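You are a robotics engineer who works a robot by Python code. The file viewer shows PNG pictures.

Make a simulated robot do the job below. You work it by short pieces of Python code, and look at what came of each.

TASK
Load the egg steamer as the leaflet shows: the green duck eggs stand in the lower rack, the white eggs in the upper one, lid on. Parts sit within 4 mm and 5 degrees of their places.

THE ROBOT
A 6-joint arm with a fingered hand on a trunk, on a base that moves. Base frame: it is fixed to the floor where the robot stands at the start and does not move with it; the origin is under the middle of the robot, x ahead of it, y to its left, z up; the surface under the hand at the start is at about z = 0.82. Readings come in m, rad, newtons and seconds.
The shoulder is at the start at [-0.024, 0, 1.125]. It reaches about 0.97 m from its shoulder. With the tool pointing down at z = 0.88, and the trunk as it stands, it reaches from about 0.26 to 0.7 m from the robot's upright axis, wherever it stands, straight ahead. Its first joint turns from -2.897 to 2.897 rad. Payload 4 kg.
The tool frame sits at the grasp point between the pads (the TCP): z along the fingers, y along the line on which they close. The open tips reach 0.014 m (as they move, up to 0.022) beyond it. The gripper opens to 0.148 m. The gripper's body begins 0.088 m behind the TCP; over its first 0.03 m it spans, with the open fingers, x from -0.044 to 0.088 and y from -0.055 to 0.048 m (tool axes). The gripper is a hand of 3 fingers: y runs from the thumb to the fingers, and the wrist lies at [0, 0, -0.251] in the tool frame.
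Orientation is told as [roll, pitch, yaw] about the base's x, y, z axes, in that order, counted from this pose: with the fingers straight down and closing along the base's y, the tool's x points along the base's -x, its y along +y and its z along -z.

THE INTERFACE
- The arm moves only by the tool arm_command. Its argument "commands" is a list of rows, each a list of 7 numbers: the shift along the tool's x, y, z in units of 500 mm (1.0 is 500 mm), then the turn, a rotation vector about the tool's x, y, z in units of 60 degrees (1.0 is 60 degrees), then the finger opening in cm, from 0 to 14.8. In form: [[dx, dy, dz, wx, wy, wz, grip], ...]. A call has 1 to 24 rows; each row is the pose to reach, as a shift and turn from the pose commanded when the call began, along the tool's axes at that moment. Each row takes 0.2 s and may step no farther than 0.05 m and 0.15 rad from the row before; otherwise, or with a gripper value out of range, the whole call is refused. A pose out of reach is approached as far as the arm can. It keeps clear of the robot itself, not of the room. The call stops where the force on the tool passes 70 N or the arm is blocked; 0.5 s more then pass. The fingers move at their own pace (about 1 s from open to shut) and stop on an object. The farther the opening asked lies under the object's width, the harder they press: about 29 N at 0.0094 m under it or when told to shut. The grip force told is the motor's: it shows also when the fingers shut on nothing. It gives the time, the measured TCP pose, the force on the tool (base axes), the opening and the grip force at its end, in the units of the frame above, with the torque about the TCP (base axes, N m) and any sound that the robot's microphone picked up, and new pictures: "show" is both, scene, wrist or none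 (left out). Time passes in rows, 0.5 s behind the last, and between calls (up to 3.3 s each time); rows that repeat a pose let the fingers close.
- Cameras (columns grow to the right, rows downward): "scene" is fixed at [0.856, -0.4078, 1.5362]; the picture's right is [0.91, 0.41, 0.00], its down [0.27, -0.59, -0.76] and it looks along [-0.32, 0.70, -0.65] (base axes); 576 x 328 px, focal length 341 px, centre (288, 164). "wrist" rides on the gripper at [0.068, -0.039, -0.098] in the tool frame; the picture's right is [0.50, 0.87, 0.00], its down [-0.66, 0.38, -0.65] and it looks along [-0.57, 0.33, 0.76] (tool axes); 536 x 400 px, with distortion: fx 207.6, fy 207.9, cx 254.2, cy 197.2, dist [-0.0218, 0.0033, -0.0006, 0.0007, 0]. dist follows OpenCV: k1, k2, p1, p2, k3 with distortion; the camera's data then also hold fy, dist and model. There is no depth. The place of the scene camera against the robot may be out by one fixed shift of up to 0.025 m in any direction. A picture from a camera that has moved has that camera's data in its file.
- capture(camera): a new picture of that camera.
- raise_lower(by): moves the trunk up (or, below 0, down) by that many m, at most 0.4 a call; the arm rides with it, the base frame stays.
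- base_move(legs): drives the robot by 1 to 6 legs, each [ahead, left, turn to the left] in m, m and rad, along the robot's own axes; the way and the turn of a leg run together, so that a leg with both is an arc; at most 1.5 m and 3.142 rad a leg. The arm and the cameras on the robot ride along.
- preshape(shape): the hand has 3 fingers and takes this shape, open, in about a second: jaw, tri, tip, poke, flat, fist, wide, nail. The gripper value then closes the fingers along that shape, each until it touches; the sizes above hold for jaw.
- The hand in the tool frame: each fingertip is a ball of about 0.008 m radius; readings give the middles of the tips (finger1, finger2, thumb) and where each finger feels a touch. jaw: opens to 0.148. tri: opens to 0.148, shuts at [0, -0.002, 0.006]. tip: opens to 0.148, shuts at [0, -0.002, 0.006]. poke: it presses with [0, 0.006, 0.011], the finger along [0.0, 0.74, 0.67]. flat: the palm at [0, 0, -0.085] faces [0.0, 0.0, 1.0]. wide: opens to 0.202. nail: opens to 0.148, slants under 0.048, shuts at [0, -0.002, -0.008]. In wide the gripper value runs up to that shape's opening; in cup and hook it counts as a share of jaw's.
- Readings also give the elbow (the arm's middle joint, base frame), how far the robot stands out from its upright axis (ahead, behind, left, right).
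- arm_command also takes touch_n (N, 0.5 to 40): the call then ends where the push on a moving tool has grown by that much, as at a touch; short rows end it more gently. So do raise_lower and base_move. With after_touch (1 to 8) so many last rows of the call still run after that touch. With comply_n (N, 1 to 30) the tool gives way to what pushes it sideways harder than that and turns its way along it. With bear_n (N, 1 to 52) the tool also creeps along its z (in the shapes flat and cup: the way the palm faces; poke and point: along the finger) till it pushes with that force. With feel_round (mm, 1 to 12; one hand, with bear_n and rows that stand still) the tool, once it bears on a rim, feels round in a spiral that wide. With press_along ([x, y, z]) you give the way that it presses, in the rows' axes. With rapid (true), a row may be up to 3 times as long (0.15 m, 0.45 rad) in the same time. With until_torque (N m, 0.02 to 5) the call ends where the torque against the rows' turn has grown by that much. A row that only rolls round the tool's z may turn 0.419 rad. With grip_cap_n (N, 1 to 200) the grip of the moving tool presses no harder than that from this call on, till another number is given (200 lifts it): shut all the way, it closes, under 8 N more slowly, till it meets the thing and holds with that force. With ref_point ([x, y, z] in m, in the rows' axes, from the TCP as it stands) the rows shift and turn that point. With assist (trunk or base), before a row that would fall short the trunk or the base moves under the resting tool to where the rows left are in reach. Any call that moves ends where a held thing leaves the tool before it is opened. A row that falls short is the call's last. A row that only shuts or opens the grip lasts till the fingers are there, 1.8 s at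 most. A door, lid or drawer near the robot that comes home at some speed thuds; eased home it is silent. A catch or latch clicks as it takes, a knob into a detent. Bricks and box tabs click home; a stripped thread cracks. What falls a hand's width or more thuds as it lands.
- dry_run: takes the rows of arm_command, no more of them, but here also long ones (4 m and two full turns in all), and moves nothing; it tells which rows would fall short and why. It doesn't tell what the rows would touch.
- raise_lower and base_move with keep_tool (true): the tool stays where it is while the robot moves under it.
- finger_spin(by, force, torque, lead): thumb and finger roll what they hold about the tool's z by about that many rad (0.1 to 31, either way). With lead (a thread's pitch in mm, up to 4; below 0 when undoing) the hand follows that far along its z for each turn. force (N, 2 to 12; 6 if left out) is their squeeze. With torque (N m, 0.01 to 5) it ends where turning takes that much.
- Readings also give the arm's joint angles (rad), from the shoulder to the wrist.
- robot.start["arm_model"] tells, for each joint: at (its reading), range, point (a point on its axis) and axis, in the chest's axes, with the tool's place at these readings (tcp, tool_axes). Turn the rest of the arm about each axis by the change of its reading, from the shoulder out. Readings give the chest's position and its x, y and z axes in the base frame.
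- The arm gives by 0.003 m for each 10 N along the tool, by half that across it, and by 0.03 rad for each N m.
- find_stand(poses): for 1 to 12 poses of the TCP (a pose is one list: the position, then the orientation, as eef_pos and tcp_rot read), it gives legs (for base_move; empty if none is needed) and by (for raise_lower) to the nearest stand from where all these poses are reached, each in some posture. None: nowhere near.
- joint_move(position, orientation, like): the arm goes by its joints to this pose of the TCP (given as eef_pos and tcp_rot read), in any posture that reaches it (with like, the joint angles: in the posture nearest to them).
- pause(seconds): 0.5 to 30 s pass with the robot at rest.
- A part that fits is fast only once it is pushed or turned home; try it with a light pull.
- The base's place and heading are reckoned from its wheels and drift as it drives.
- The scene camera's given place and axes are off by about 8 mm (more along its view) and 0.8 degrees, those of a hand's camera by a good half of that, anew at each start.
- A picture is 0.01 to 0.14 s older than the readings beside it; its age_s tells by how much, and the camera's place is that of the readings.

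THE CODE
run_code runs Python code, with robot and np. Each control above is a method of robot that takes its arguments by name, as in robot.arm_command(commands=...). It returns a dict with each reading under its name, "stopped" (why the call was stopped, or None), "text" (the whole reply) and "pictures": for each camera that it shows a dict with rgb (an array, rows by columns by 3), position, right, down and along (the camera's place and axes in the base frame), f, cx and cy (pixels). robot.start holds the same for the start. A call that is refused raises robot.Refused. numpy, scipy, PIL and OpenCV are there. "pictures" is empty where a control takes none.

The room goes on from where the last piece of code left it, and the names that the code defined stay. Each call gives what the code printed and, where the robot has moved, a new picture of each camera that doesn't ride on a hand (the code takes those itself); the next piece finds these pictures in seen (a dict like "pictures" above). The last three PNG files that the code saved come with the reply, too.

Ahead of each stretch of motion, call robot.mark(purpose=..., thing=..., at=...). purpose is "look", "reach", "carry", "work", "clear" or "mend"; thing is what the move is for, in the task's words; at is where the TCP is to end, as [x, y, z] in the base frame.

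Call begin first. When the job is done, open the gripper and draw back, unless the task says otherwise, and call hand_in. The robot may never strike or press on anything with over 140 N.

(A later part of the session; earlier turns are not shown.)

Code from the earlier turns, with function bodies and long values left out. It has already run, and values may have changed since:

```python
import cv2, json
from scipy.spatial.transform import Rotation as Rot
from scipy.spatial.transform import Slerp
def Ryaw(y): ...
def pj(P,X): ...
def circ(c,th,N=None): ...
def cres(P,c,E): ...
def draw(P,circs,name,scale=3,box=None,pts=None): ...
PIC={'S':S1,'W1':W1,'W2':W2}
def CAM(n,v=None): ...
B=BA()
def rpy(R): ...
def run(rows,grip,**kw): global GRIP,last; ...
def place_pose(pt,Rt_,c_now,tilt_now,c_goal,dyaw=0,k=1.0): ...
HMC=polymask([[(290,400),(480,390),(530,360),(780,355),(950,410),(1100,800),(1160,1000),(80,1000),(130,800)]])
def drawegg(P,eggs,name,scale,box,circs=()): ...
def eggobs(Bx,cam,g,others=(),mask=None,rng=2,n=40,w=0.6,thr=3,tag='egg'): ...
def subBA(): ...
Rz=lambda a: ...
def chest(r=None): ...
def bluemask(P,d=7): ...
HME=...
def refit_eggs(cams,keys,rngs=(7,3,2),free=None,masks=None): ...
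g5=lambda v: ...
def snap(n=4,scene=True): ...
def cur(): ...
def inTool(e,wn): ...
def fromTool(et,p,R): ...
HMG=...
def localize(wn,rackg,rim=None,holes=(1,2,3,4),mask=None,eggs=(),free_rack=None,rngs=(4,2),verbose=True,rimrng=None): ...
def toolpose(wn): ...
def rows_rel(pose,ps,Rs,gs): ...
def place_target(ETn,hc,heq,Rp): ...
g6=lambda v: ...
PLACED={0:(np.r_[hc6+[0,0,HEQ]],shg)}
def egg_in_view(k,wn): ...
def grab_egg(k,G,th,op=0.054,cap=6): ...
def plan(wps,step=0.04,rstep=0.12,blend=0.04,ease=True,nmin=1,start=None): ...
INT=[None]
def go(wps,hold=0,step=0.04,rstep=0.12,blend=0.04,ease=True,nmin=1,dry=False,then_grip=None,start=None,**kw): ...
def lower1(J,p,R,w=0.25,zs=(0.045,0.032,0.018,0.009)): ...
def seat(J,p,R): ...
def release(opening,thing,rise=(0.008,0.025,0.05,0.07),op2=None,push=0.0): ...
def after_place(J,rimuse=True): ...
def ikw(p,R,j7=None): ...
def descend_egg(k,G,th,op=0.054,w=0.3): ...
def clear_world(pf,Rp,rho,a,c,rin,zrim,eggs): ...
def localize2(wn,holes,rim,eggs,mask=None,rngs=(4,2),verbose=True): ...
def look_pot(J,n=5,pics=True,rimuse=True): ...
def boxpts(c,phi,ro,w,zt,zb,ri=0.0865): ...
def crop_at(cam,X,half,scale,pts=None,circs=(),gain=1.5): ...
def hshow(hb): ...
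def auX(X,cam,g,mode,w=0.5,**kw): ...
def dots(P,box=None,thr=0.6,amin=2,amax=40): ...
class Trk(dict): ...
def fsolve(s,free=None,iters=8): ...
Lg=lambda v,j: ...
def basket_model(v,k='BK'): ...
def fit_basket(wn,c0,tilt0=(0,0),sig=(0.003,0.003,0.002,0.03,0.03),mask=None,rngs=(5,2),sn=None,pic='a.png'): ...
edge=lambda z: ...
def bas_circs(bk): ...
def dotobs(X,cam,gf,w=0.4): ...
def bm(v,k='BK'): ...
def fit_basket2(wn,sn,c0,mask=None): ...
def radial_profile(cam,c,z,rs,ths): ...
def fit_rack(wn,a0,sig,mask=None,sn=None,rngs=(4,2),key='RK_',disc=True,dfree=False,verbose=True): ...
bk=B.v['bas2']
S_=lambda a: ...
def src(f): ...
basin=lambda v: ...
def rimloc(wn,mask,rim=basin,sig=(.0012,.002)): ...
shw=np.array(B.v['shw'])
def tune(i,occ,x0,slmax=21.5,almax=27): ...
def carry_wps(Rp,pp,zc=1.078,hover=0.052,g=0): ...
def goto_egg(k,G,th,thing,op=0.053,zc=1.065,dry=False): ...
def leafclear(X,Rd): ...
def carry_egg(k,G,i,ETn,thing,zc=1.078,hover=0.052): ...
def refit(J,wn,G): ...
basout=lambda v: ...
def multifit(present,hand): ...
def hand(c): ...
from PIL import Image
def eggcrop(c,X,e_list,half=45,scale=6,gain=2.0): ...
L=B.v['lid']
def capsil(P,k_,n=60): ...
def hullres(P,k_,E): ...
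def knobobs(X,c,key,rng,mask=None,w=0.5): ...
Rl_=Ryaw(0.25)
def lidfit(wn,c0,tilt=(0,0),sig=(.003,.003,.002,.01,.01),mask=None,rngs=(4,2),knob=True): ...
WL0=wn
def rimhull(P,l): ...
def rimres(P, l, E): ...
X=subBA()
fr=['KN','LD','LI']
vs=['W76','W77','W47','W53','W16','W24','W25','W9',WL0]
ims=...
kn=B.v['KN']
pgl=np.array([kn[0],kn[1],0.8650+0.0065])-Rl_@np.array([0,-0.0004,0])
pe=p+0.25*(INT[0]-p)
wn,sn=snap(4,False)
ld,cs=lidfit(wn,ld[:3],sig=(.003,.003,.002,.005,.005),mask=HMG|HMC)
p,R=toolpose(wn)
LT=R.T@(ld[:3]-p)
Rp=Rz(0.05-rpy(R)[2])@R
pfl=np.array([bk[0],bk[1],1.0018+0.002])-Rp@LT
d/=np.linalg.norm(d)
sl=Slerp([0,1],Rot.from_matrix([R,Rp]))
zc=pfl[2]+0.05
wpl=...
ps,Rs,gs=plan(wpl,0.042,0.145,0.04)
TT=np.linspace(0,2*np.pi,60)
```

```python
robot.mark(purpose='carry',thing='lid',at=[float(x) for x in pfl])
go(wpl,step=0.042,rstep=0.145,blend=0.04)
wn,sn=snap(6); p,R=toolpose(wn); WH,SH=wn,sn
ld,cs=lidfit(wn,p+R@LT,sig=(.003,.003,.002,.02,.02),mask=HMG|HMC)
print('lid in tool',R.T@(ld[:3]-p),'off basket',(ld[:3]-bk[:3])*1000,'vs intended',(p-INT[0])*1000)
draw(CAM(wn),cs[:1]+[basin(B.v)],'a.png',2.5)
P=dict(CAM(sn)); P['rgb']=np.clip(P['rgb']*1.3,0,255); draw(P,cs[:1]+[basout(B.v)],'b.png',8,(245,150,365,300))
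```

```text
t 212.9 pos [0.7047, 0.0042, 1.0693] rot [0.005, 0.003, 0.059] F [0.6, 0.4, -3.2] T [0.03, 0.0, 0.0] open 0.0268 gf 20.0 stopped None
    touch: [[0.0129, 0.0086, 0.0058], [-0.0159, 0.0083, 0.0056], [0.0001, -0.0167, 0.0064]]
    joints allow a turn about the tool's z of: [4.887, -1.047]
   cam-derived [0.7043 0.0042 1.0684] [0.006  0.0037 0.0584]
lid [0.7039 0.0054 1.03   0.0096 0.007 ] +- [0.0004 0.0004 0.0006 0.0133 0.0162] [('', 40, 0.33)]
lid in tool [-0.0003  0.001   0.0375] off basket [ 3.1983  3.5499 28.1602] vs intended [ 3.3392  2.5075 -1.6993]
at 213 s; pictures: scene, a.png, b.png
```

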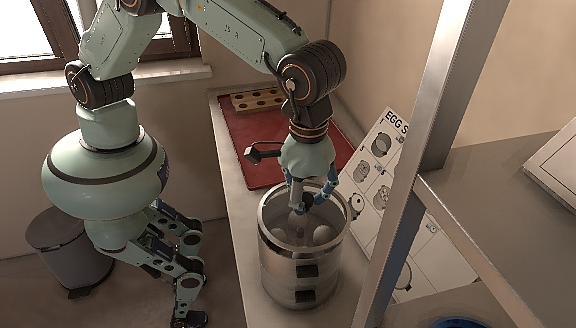

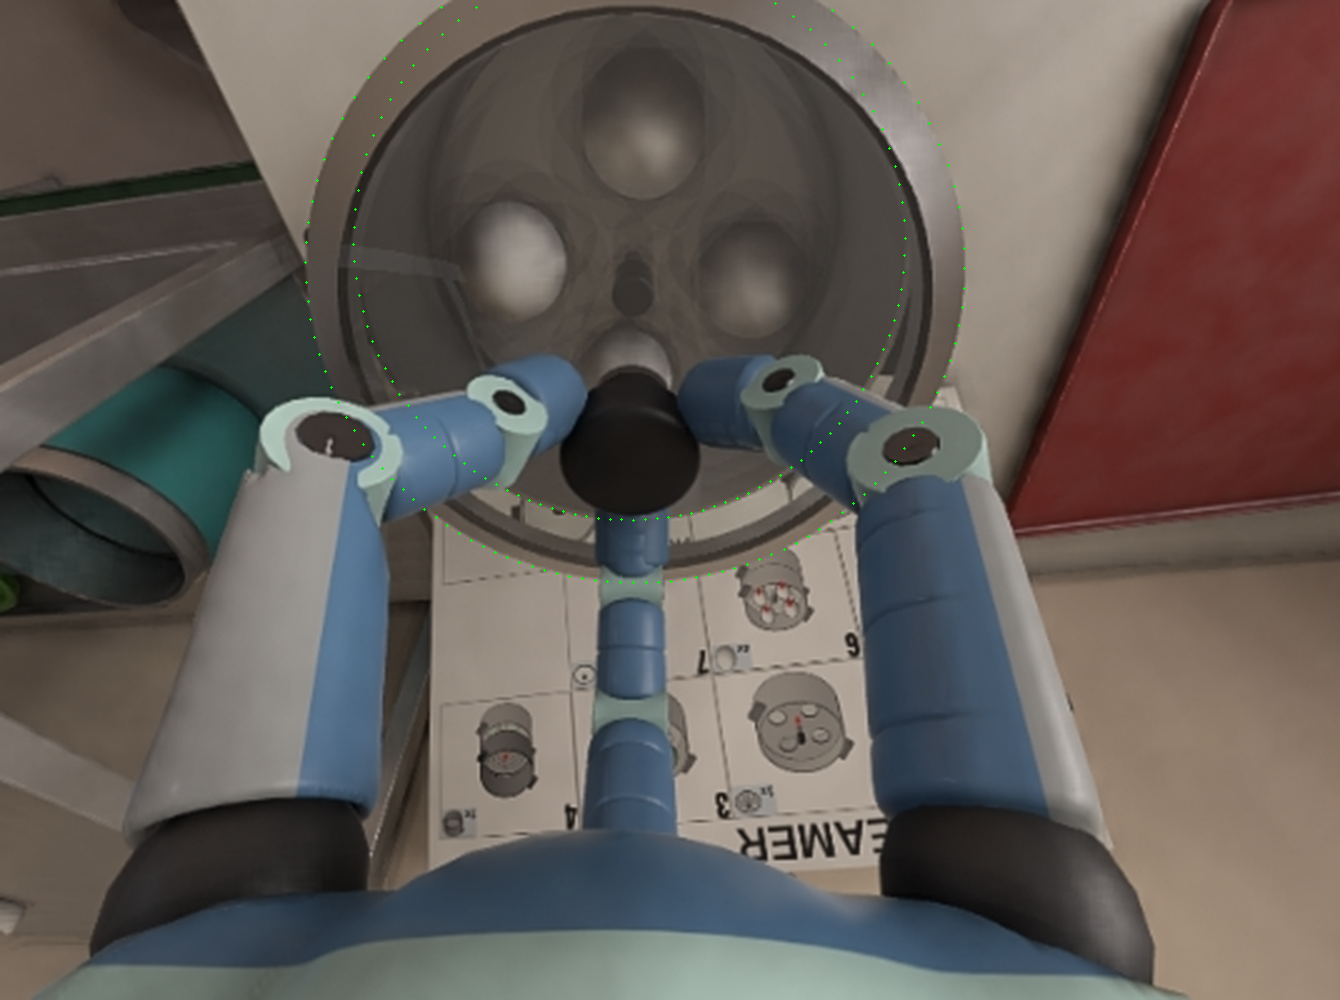

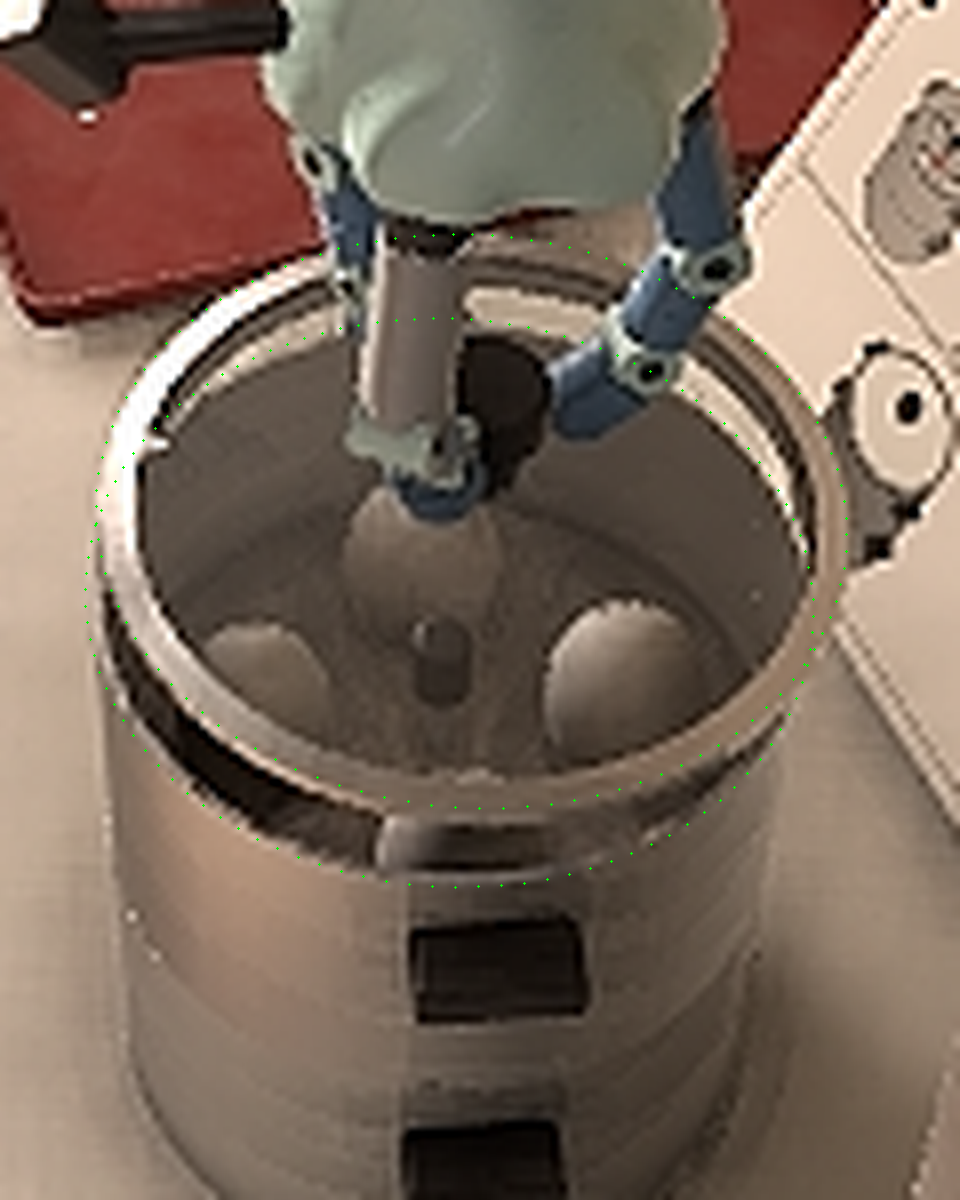

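```python
# inner edge of the lid's steel ring, from the pictures on the tray
Y=subBA(); Y.add('LI',[0.082,0.0],[.003,.002]); Y.add('L2',[*B.v['LD'][:3],0,0],[.003,.003,.002,.002,.002])
go_=lambda v,k_:[*v[k_][:3],v['LD'][3],*v[k_][3:]]
def gi_(v,k_):
    Rr=Rot.from_rotvec([*v[k_][3:],0]).as_matrix(); return [*(v[k_][:3]+Rr@[0,0,v['LI'][1]]),v['LI'][0],*v[k_][3:]]
Y.v['L2'][:3]=[0.4746,0.5934,0.8338]
for rng in (3,2):
    Y.obs=[]; m=bluemask(PIC['W85'],7)|HMG|HMC
    auX(Y,'W85',lambda v:go_(v,'L2'),-1,n=140,rng=rng,thr=6,w=0.3,mask=m); auX(Y,'W85',lambda v:gi_(v,'L2'),1,n=140,rng=rng,thr=6,w=0.3,mask=m); fsolve(Y,['LI','L2'])
print(Y.v['LI'],Y.sd['LI'],Y.v['L2'],[(len(o['E']),round(float(np.std(o['f'](CAM(o['cam'],Y.v),Y.v))),2)) for o in Y.obs]); B.v['LI']=Y.v['LI']
def lidfit2(wn,sn,c0,rim=True,eggs=True,rngs=(3,2),tsig=0.02):
    Y=subBA(); Y.add('L2',[*c0[:3],0,0],[.003,.003,.002,tsig,tsig]); Y.add('d'+wn,np.zeros(6),[.0008]*3+[.0015]*3)
    m=bluemask(PIC[wn],7)|HMC|HMG; ms=bluemask(PIC[sn],5); m=m.copy(); cv2.circle(m,(252,178),36,1,-1)
    for rng in rngs:
        Y.obs=[]
        auX(Y,wn,lambda v:go_(v,'L2'),0,n=140,rng=rng,thr=6,w=0.3,mask=m); auX(Y,wn,lambda v:gi_(v,'L2'),1,n=140,rng=rng,thr=6,w=0.3,mask=m)
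        auX(Y,sn,lambda v:gi_(v,'L2'),1,n=90,rng=1.5,thr=8,w=0.2,mask=ms)
        auX(Y,sn,lambda v:go_(v,'L2'),0,n=90,rng=1.5,thr=8,w=0.2,mask=ms)
        if eggs:
            for j in PLACED: eggobs(Y,wn,lambda v,j=j:(XE[j],shw),[],mask=m,rng=2,thr=2,w=0.25)
        fsolve(Y,['L2','d'+wn])
    B.v['d'+wn]=Y.v['d'+wn]
    print('lid',Y.v['L2'],'+-',Y.sd['L2'],'d',Y.v['d'+wn],[(o['cam'],len(o['E']),round(float(np.std(o['f'](CAM(o['cam'],Y.v),Y.v))),2)) for o in Y.obs])
    return Y.v['L2'],[go_(Y.v,'L2'),gi_(Y.v,'L2')]
XE={j:PLACED[j][0] for j in PLACED}
ld,cs=lidfit2(WH,SH,ld); p,R=toolpose(WH)
print('lid in tool',R.T@(ld[:3]-p),'off basket',(ld[:3]-bk[:3])*1000)
P=dict(CAM(WH)); P['rgb']=np.clip(P['rgb']*1.5,0,255); drawegg(P,list(PLACED.values()),'a.png',4,(100,0,410,250),circs=cs+[basin(B.v)])
P=dict(CAM(SH)); P['rgb']=np.clip(P['rgb']*1.3,0,255); draw(P,cs,'b.png',8,(245,150,365,300))
```

```text
[0.0818 0.0008] [0.0002 0.0008] [0.4746 0.5934 0.8339 0.     0.0001] [(49, 0.1), (59, 0.1)]
lid [0.7048 0.0047 1.0302 0.0166 0.01  ] +- [0.0003 0.0003 0.0005 0.0072 0.0089] d [-0.0007  0.0004 -0.0001 -0.0001 -0.0004 -0.0003] [('W86', 40, 0.34), ('W86', 60, 0.11), ('S86', 78, 0.27), ('S86', 65, 0.51), ('W86', 27, 0.94), ('W86', 39, 0.47), ('W86', 34, 0.57)]
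lid in tool [-0.0005  0.0007  0.0376] off basket [ 4.0043  2.8322 28.4063]
at 213 s; pictures: a.png, b.png
```

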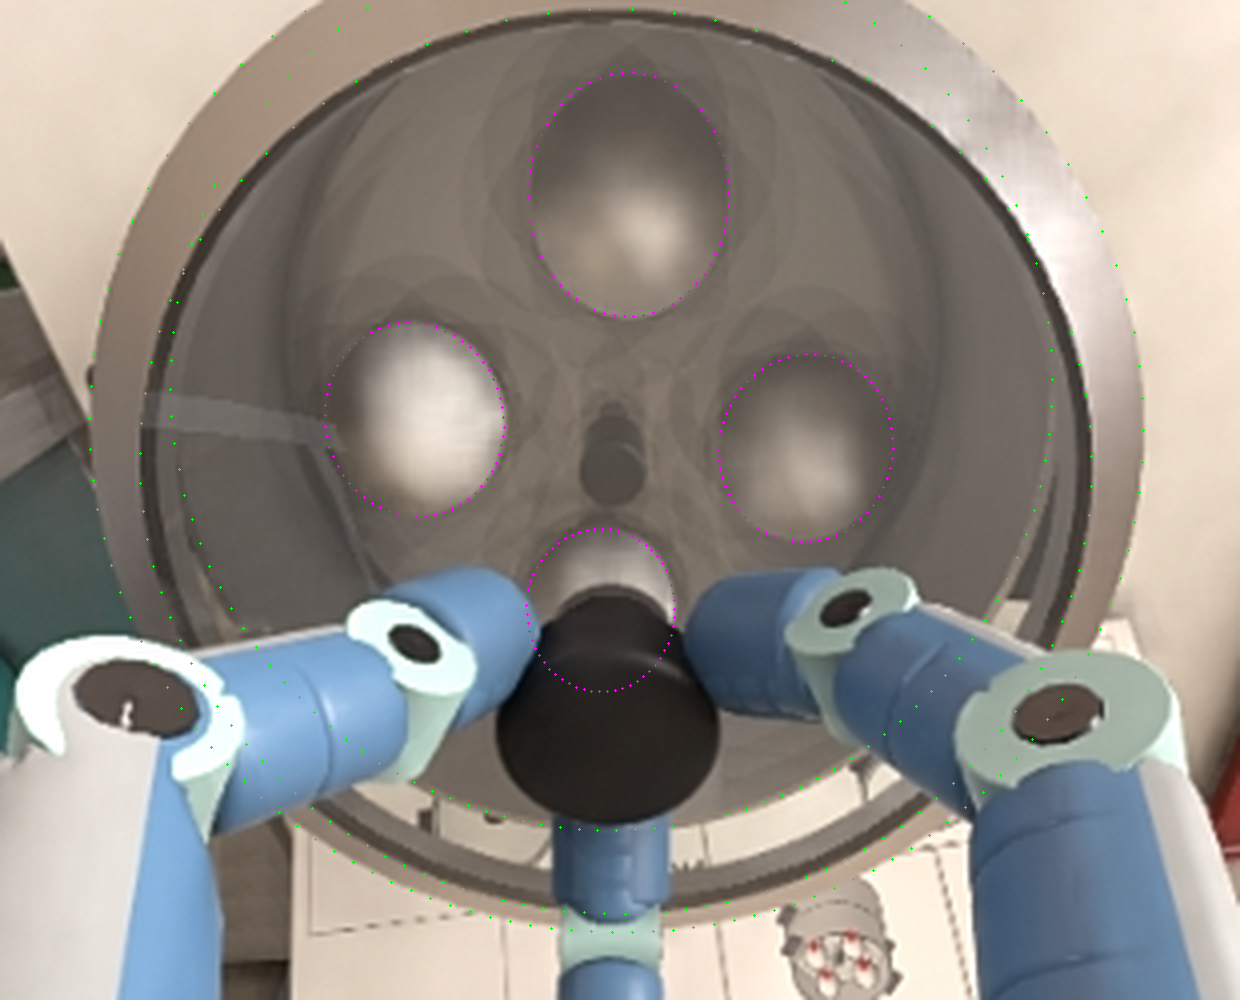

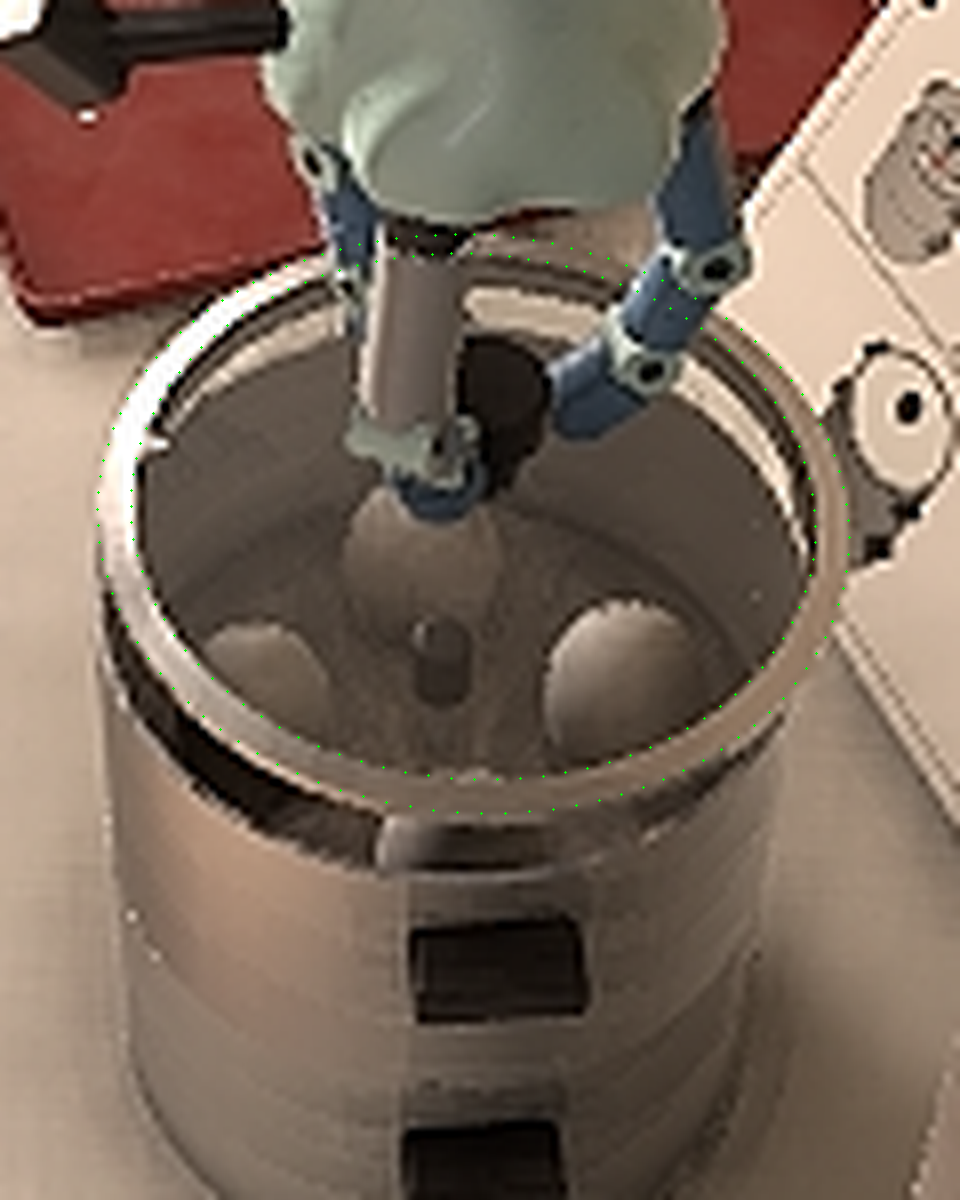

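```python
c_now=np.array([ld[0]-0.0002,ld[1]+0.0002,ld[2]])
pa,Ra=place_pose(p,R,c_now,ld[3:5]-B.v['bas2'][3:5],[bk[0],bk[1],1.0175],k=0.65)
ps=[p+(pa-p)*np.array([s,s,t]) for s,t in [(0.6,0.3),(0.95,0.75),(1,1)]]
run(rows_rel((p,R),ps,[Ra]*3,[0]*3),0)
wn,sn=snap(6); p,R=toolpose(wn)
ld,cs=lidfit2(wn,sn,p+R@np.array([-0.0005,0.0007,0.0376])); p,R=toolpose(wn)
print('lid in tool',R.T@(ld[:3]-p),'off basket',(ld[:3]-bk[:3])*1000)
P=dict(CAM(wn)); P['rgb']=np.clip(P['rgb']*1.5,0,255); drawegg(P,list(PLACED.values()),'a.png',4,(100,0,410,250),circs=cs+[basin(B.v)])
P=dict(CAM(sn)); P['rgb']=np.clip(P['rgb']*1.3,0,255); draw(P,cs,'b.png',8,(245,150,365,300))
```

```text
t 213.7 pos [0.7012, 0.0009, 1.0569] rot [-0.001, -0.001, 0.051] F [-0.5, 0.4, -2.4] T [-0.01, 0.02, -0.01] open 0.0268 gf 19.3 stopped None
    touch: [[0.0133, 0.0076, 0.0062], [-0.0159, 0.0078, 0.0063], [-0.0001, -0.0158, 0.007]]
    joints allow a turn about the tool's z of: [4.887, -1.047]
   cam-derived [0.7011 0.0014 1.0566] [-0.0013 -0.0008  0.0506]
lid [0.7006 0.0019 1.0183 0.0091 0.0083] +- [0.0003 0.0003 0.0005 0.0072 0.0088] d [-0.0002 -0.0009 -0.0003  0.0009 -0.      0.    ] [('W87', 41, 0.23), ('W87', 61, 0.1), ('S87', 71, 0.17), ('S87', 69, 0.52), ('W87', 21, 0.69), ('W87', 39, 0.6), ('W87', 29, 0.6)]
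lid in tool [-0.0005  0.0007  0.0377] off basket [-0.1487  0.0239 16.4613]
at 214 s; pictures: scene, a.png, b.png
```

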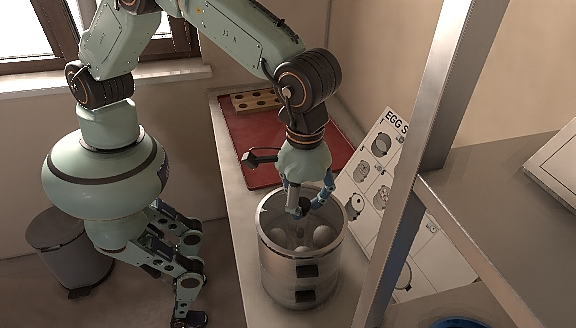

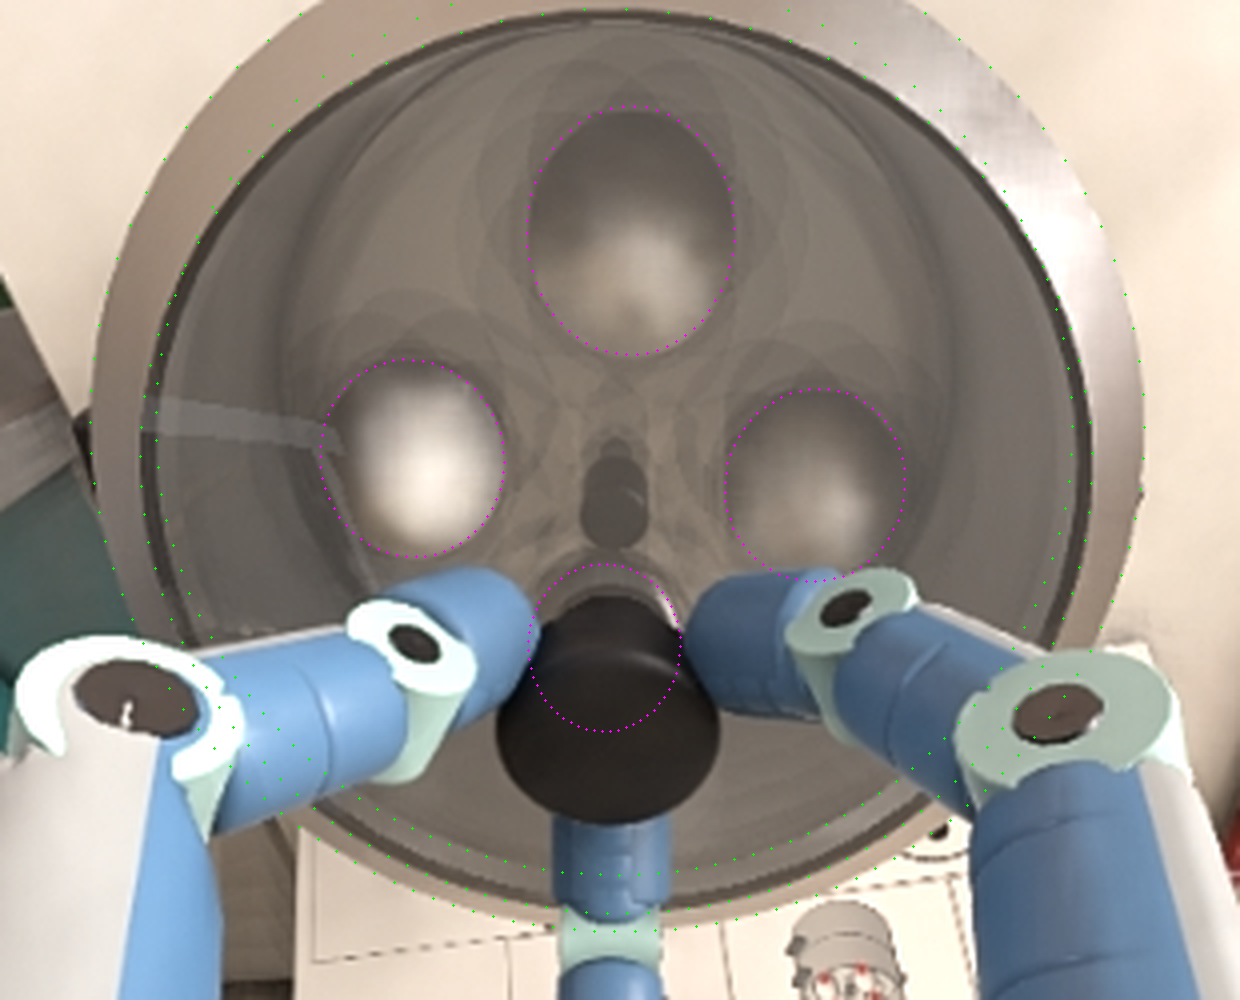

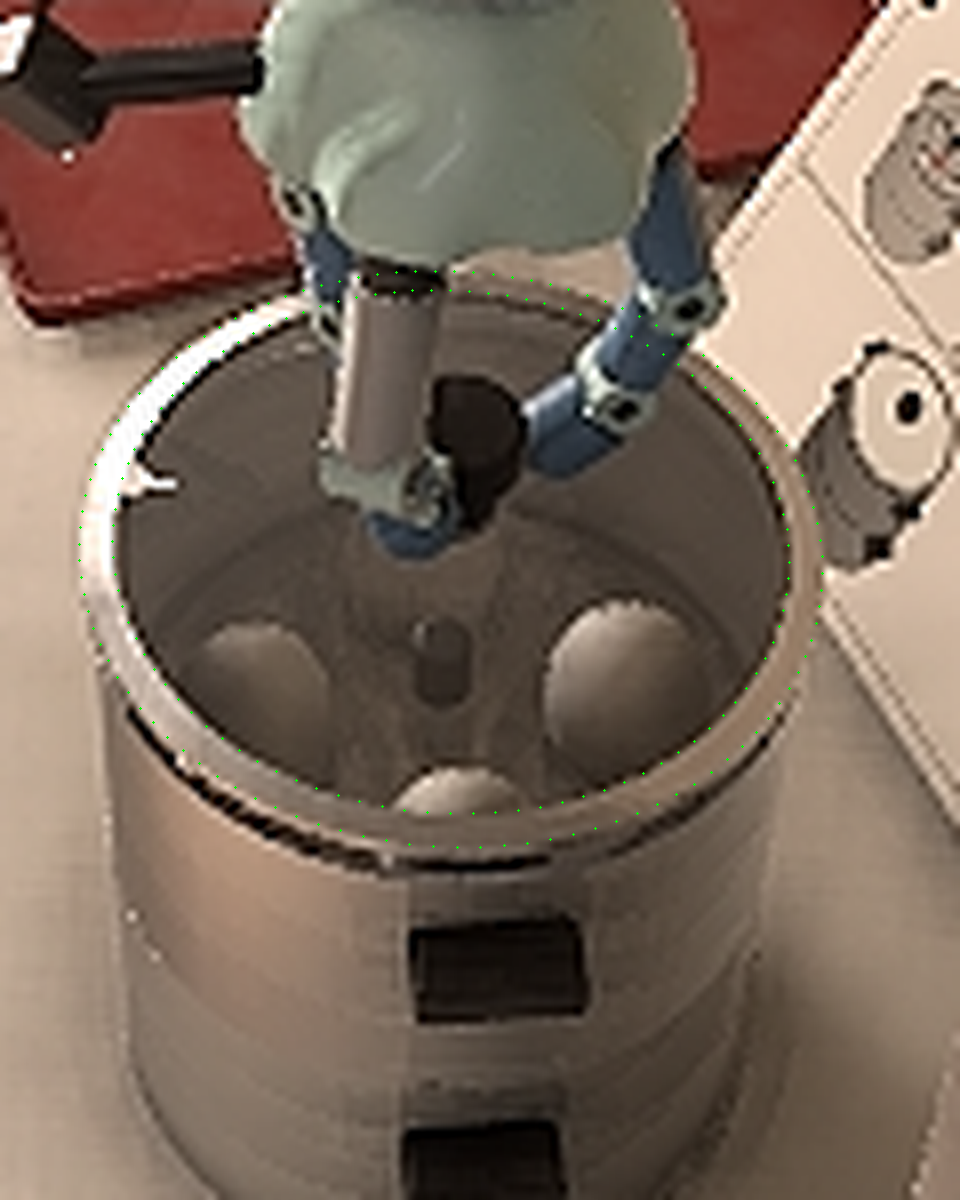

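```python
pa,Ra=place_pose(p,R,ld[:3],ld[3:5]-B.v['bas2'][3:5],[bk[0],bk[1],ld[2]],k=0.4)
ps=[pa-[0,0,z] for z in (0.003,0.006,0.009,0.0115,0.0135,0.0155,0.0175,0.0195,0.0215)]
run(rows_rel((p,R),ps,[Ra]*len(ps),[0]*len(ps)),0,touch_n=8)
wn,sn=snap(6); p,R=toolpose(wn)
ld,cs=lidfit2(wn,sn,p+R@np.array([-0.0005,0.0007,0.0376])); p,R=toolpose(wn)
print('lid in tool',R.T@(ld[:3]-p),'off basket',(ld[:3]-bk[:3])*1000)
P=dict(CAM(wn)); P['rgb']=np.clip(P['rgb']*1.5,0,255); drawegg(P,list(PLACED.values()),'a.png',4,(100,0,410,250),circs=cs)
P=dict(CAM(sn)); P['rgb']=np.clip(P['rgb']*1.3,0,255); draw(P,cs,'b.png',8,(245,150,365,300))
```

```text
t 215.8 pos [0.6995, 0.0008, 1.0443] rot [-0.008, -0.009, 0.05] F [0.1, 0.2, -2.1] T [-0.06, 0.04, 0.01] open 0.0266 gf 20.0 stopped stopped in row 8: the force on the tool changed by as much as was asked; the commanded pose now lies on the row's line, as far along as the tool got
    touch: [[0.0141, 0.0083, 0.0059], [-0.0162, 0.0071, 0.0069], [-0.0003, -0.0178, 0.0068]]
    joints allow a turn about the tool's z of: [4.887, -1.047]
    stopped in row 8: the force on the tool changed by as much as was asked; the commanded pose now lies on the row's line, as far along as the tool got
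   cam-derived [0.6992 0.0012 1.0447] [-0.0083 -0.0096  0.0501]
lid [0.7007 0.0009 1.0069 0.0012 0.0028] +- [0.0003 0.0003 0.0006 0.0074 0.0089] d [-0.0011 -0.0002  0.0008  0.     -0.0006 -0.0002] [('W88', 39, 0.16), ('W88', 60, 0.12), ('S88', 70, 0.36), ('S88', 68, 0.44), ('W88', 19, 0.58), ('W88', 38, 0.44), ('W88', 24, 0.57)]
lid in tool [-0.0004  0.0004  0.0376] off basket [-0.0161 -0.9922  5.0785]
at 216 s; pictures: scene, a.png, b.png
```

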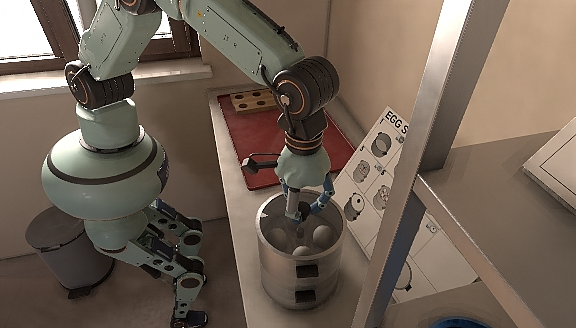

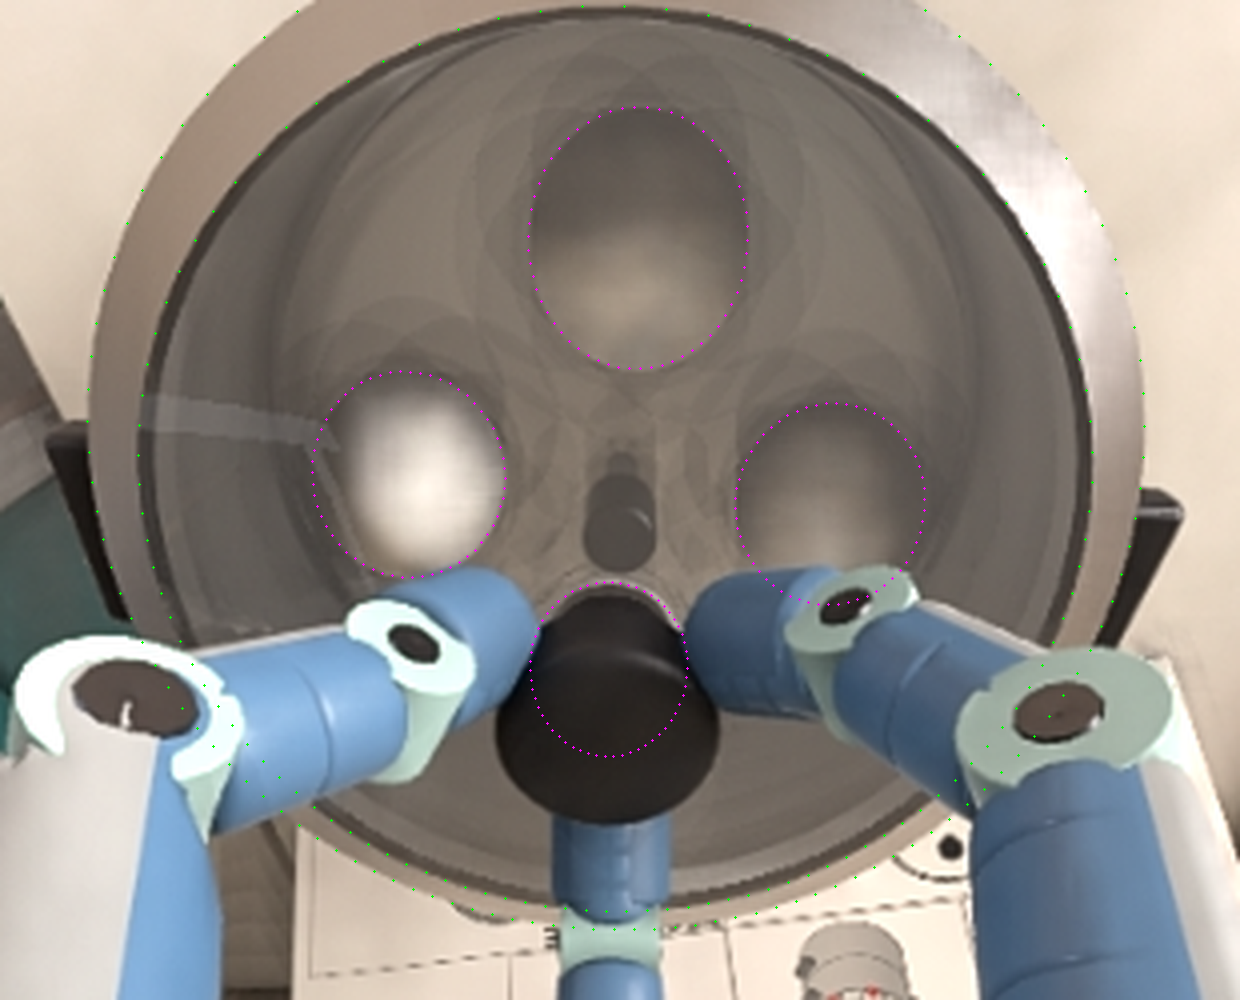

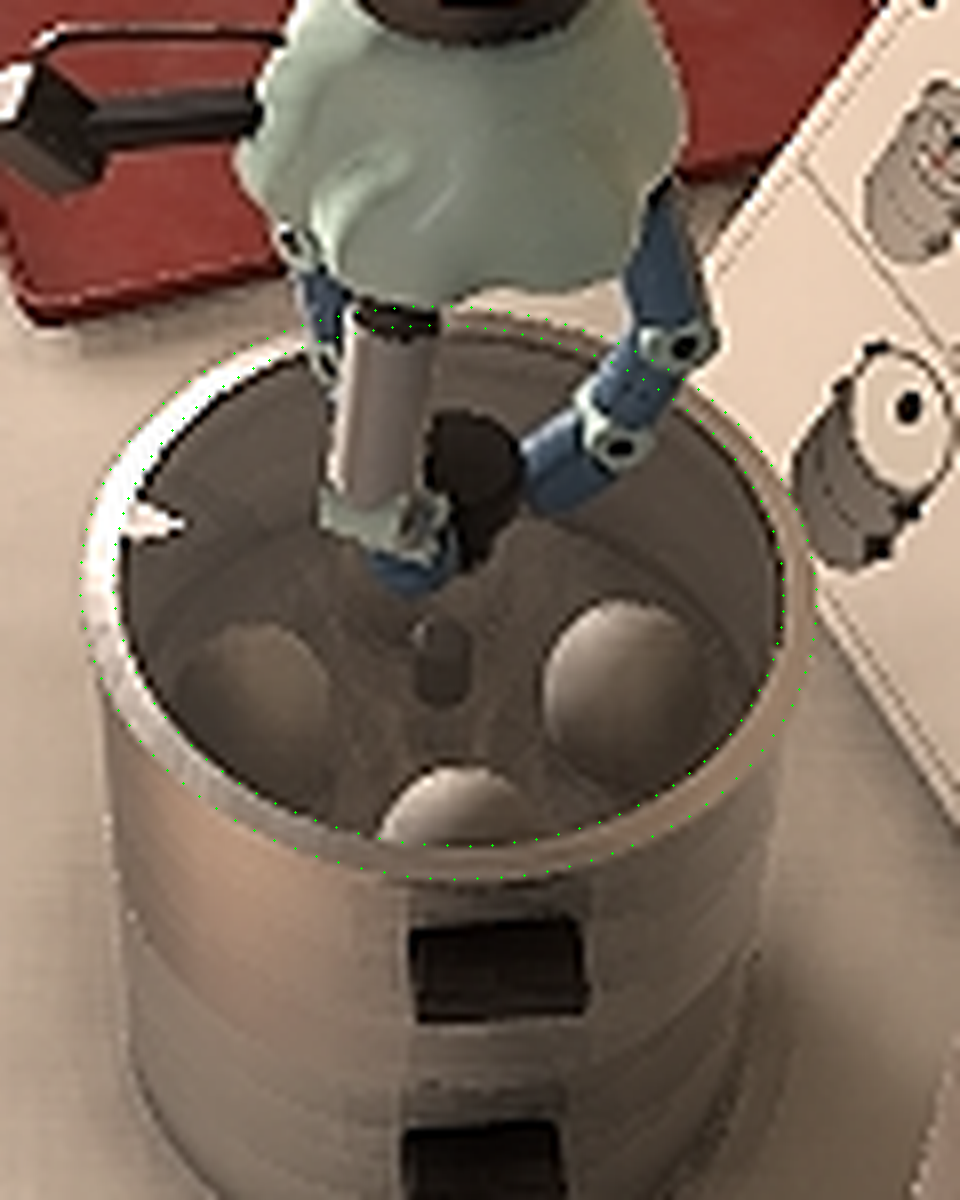

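```python
robot.mark(purpose='work',thing='lid',at=[float(p[0]),float(p[1]),float(p[2]-0.003)])
ps=[p+[0,0.0006,-z] for z in (0.0015,0.003,0.0042,0.0042,0.0042)]
run(rows_rel((p,R),ps,[R]*len(ps),[0]*len(ps)),0)
wn,sn=snap(6); p,R=toolpose(wn)
ld,cs=lidfit2(wn,sn,p+R@np.array([-0.0005,0.0005,0.0374])); p,R=toolpose(wn)
print('lid in tool',R.T@(ld[:3]-p),'off basket',(ld[:3]-bk[:3])*1000)
P=dict(CAM(sn)); P['rgb']=np.clip(P['rgb']*1.3,0,255); draw(P,cs,'b.png',8,(245,150,365,300))
```

```text
t 216.8 pos [0.7015, 0.0019, 1.0435] rot [-0.01, -0.011, 0.05] F [0.6, 0.0, 8.4] T [-0.08, 0.02, 0.02] open 0.0268 gf 19.6 stopped None
    mean force: [0.25, 0.13, 8.01]
    touch: [[0.0138, 0.0081, 0.0059], [-0.0157, 0.008, 0.0059], [-0.0002, -0.0168, 0.0076]]
    joints allow a turn about the tool's z of: [4.887, -1.047]
   cam-derived [0.7008 0.0019 1.0432] [-0.0105 -0.0123  0.0499]
lid [0.7007 0.0017 1.0059 0.0003 0.0001] +- [0.0003 0.0003 0.0005 0.0072 0.0085] d [-0.0002 -0.0002 -0.0001  0.0004 -0.0001 -0.    ] [('W89', 38, 0.14), ('W89', 60, 0.12), ('S89', 70, 0.16), ('S89', 68, 0.32), ('W89', 17, 0.56), ('W89', 39, 0.59), ('W89', 24, 0.75)]
lid in tool [-0.0002  0.0004  0.037 ] off basket [-0.0793 -0.2049  4.0986]
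at 217 s; pictures: scene, b.png
```

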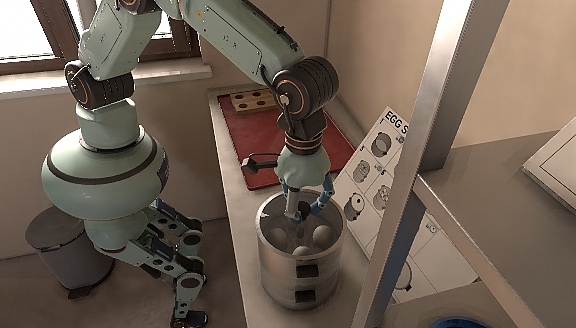

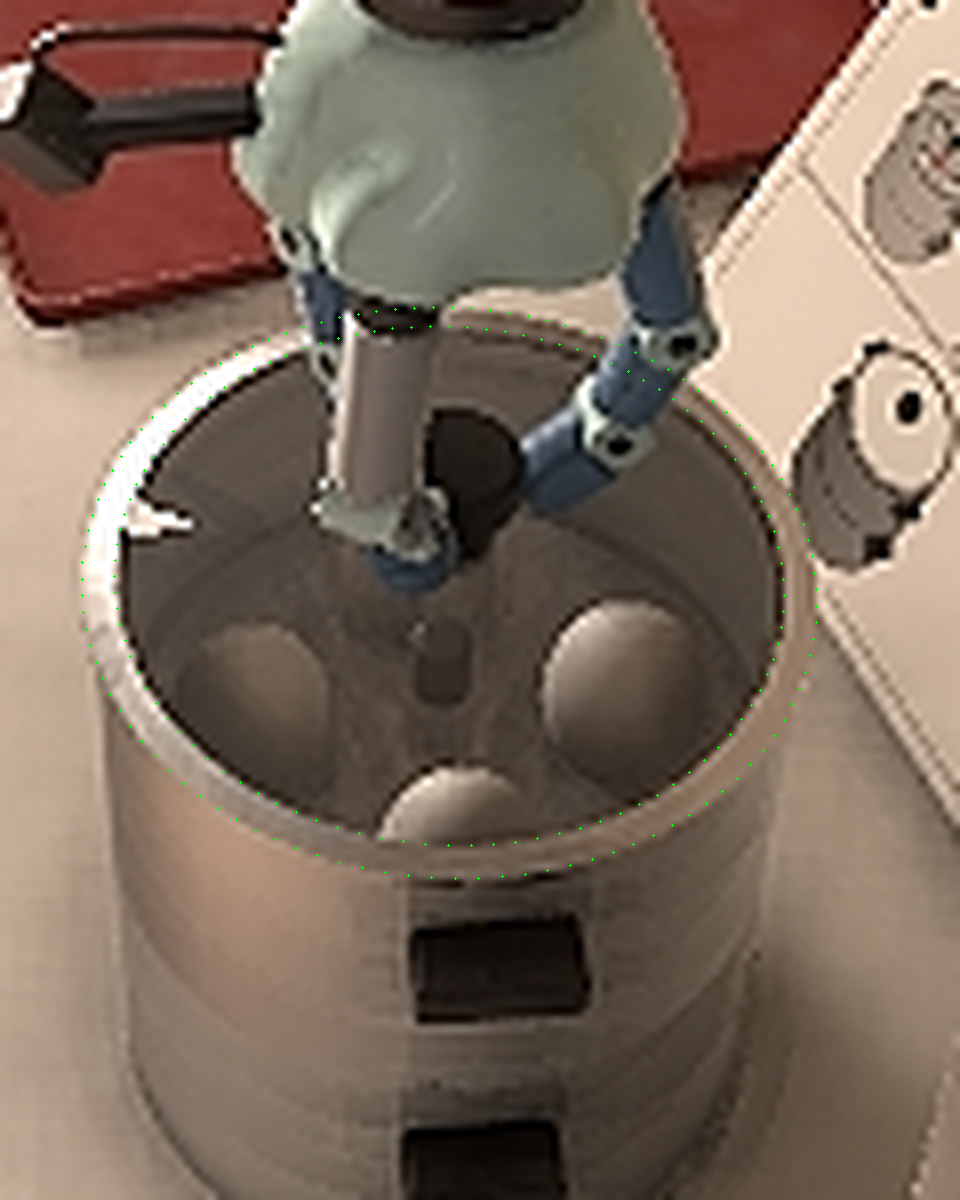

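```python
LDv=B.v['LD']; ims=[]
for c,az in [('W77',200),('W78',170),('W70',190),('W19',180),('W11',250),('W9',260)]:
    P=CAM(c); dd=P['position'][:2]-LDv[:2]; a=np.arctan2(dd[1],dd[0])
    m=bluemask(PIC[c],9)|HME|HMG
    best_=None
    for da in np.radians([0,10,-10,20,-20,30,-30,40,-40,50,-50]):
        X0=np.array([LDv[0]+0.09*np.cos(a+da),LDv[1]+0.09*np.sin(a+da),0.831]); uv=pj(P,X0[None])[0]
        if 20<uv[0]<515 and 20<uv[1]<380 and not m[int(uv[1]),int(uv[0])]: best_=X0; break
    if best_ is None: best_=X0
    print(c,'elev',np.degrees(np.arctan2(P['position'][2]-0.83,np.linalg.norm(P['position'][:2]-best_[:2]))).round(),np.degrees(da))
    uv=pj(P,best_[None])[0]; u0,v0=int(uv[0])-16,int(uv[1])-16; im=np.pad(np.asarray(PIC[c]['rgb'],float),((40,40),(40,40),(0,0)))[v0+40:v0+72,u0+40:u0+72]
    g=cv2.resize((255*(im/255)**0.55).clip(0,255).astype(np.uint8),None,fx=16,fy=16,interpolation=cv2.INTER_CUBIC)
    for (z,r),col in [((0.8340,0.0895),(0,255,0)),((0.8300,0.0895),(0,255,255)),((0.8238,0.084),(255,255,0))]:
        for u,v in pj(P,circ([LDv[0],LDv[1],z,r],np.linspace(0,6.283,240))): cv2.circle(g,(int(round((u-u0+0.5)*16)),int(round((v-v0+0.5)*16))),2,col,-1)
    ims.append(g)
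Image.fromarray(np.vstack([np.hstack(ims[:3]),np.hstack(ims[3:])])).save('a.png')
```

```text
W77 elev 46.0 0.0
W78 elev 46.0 0.0
W70 elev 34.0 20.0
W19 elev 34.0 0.0
W11 elev 44.0 10.0
W9 elev 40.0 10.0
at 217 s; pictures: a.png
```

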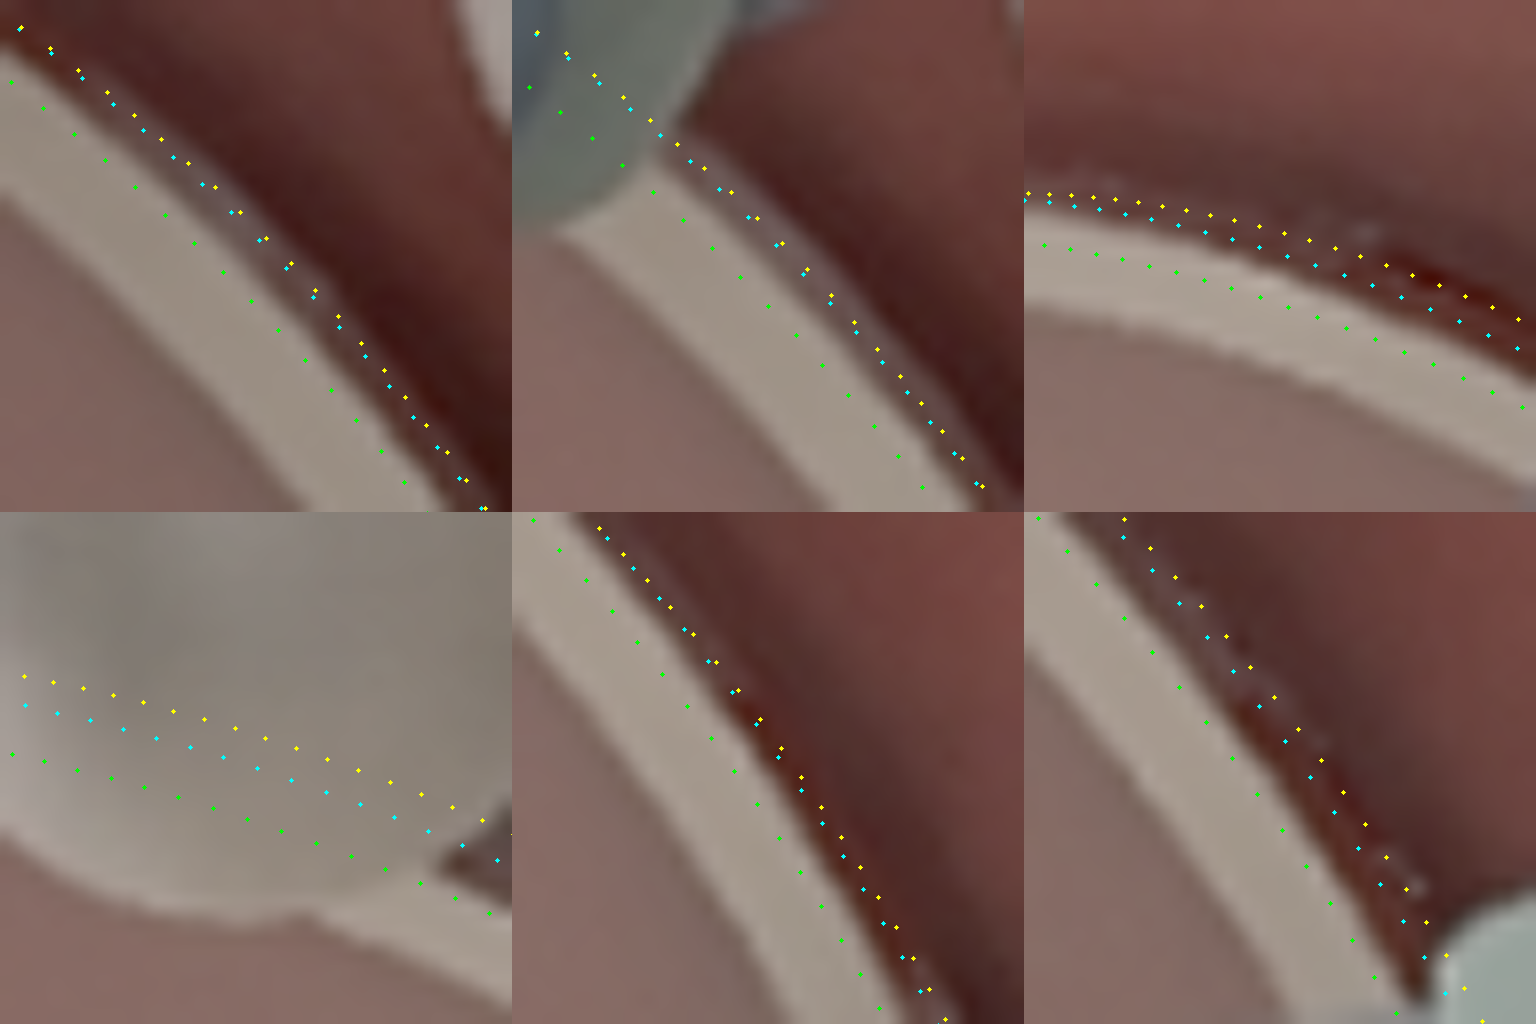

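```python
p,R=cur(); back=np.array([0.1235-p[0],0.1288-p[1],0]); back/=np.linalg.norm(back)
pend=p+[0,0,0.10]+back*0.13
robot.mark(purpose='clear',thing='lid',at=[float(x) for x in pend])
ps=[p+[0,0,0.0018],p+[0,0,0.0018],p+[0,0,0.014],p+[0,0,0.042],p+[0,0,0.072]+back*0.018,p+[0,0,0.092]+back*0.055,p+[0,0,0.099]+back*0.095,p+[0,0,0.10]+back*0.121,pend]
gs=[0,0.05,0.05,0.056,0.062,0.068,0.074,0.08,0.08]
run(rows_rel((p,R),ps,[R]*len(ps),gs),gs[-1])
wn,sn=snap(10)
Y=subBA(); Y.add('L2',[*ld[:3],0,0],[.003,.003,.002,.02,.02]); ms=bluemask(PIC[sn],5)
for rng in (2,1.5):
    Y.obs=[]; auX(Y,sn,lambda v:gi_(v,'L2'),1,n=90,rng=rng,thr=8,w=0.3,mask=ms); auX(Y,sn,lambda v:go_(v,'L2'),0,n=90,rng=rng,thr=8,w=0.3,mask=ms); knobobs(Y,sn,'KN',1.5) if False else None
    m=bluemask(PIC[wn],9); auX(Y,wn,lambda v:gi_(v,'L2'),1,n=120,rng=rng+1,thr=6,w=0.3,mask=m); auX(Y,wn,lambda v:go_(v,'L2'),0,n=120,rng=rng+1,thr=6,w=0.3,mask=m); fsolve(Y,['L2'])
print(Y.v['L2'],(Y.v['L2'][:3]-bk[:3])*1000,np.degrees(Y.v['L2'][3:]))
cs=[go_(Y.v,'L2'),gi_(Y.v,'L2')]
P=dict(CAM(wn)); P['rgb']=np.clip(P['rgb']*1.3,0,255); drawegg(P,list(PLACED.values()),'a.png',2.5,None,circs=cs)
P=dict(CAM(sn)); P['rgb']=np.clip(P['rgb']*1.3,0,255); drawegg(P,list(PLACED.values()),'b.png',7,(240,165,370,320),circs=cs)
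draw(CAM(sn),[],'c.png',2.5)
```

```text
t 219.8 pos [0.5729, 0.0307, 1.14] rot [-0.007, -0.014, 0.049] F [-0.7, -0.5, 0.9] T [-0.03, 0.01, -0.03] open 0.0794 gf 0.0 stopped None
    joints allow a turn about the tool's z of: [4.887, -1.047]
   cam-derived [0.5728 0.0299 1.1401] [-0.0068 -0.0142  0.0491]
[ 0.7006  0.001   1.0061 -0.0001 -0.0028] [-0.1738 -0.8193  4.3054] [-0.007  -0.1627]
at 220 s; pictures: scene, a.png, b.png, c.png
```

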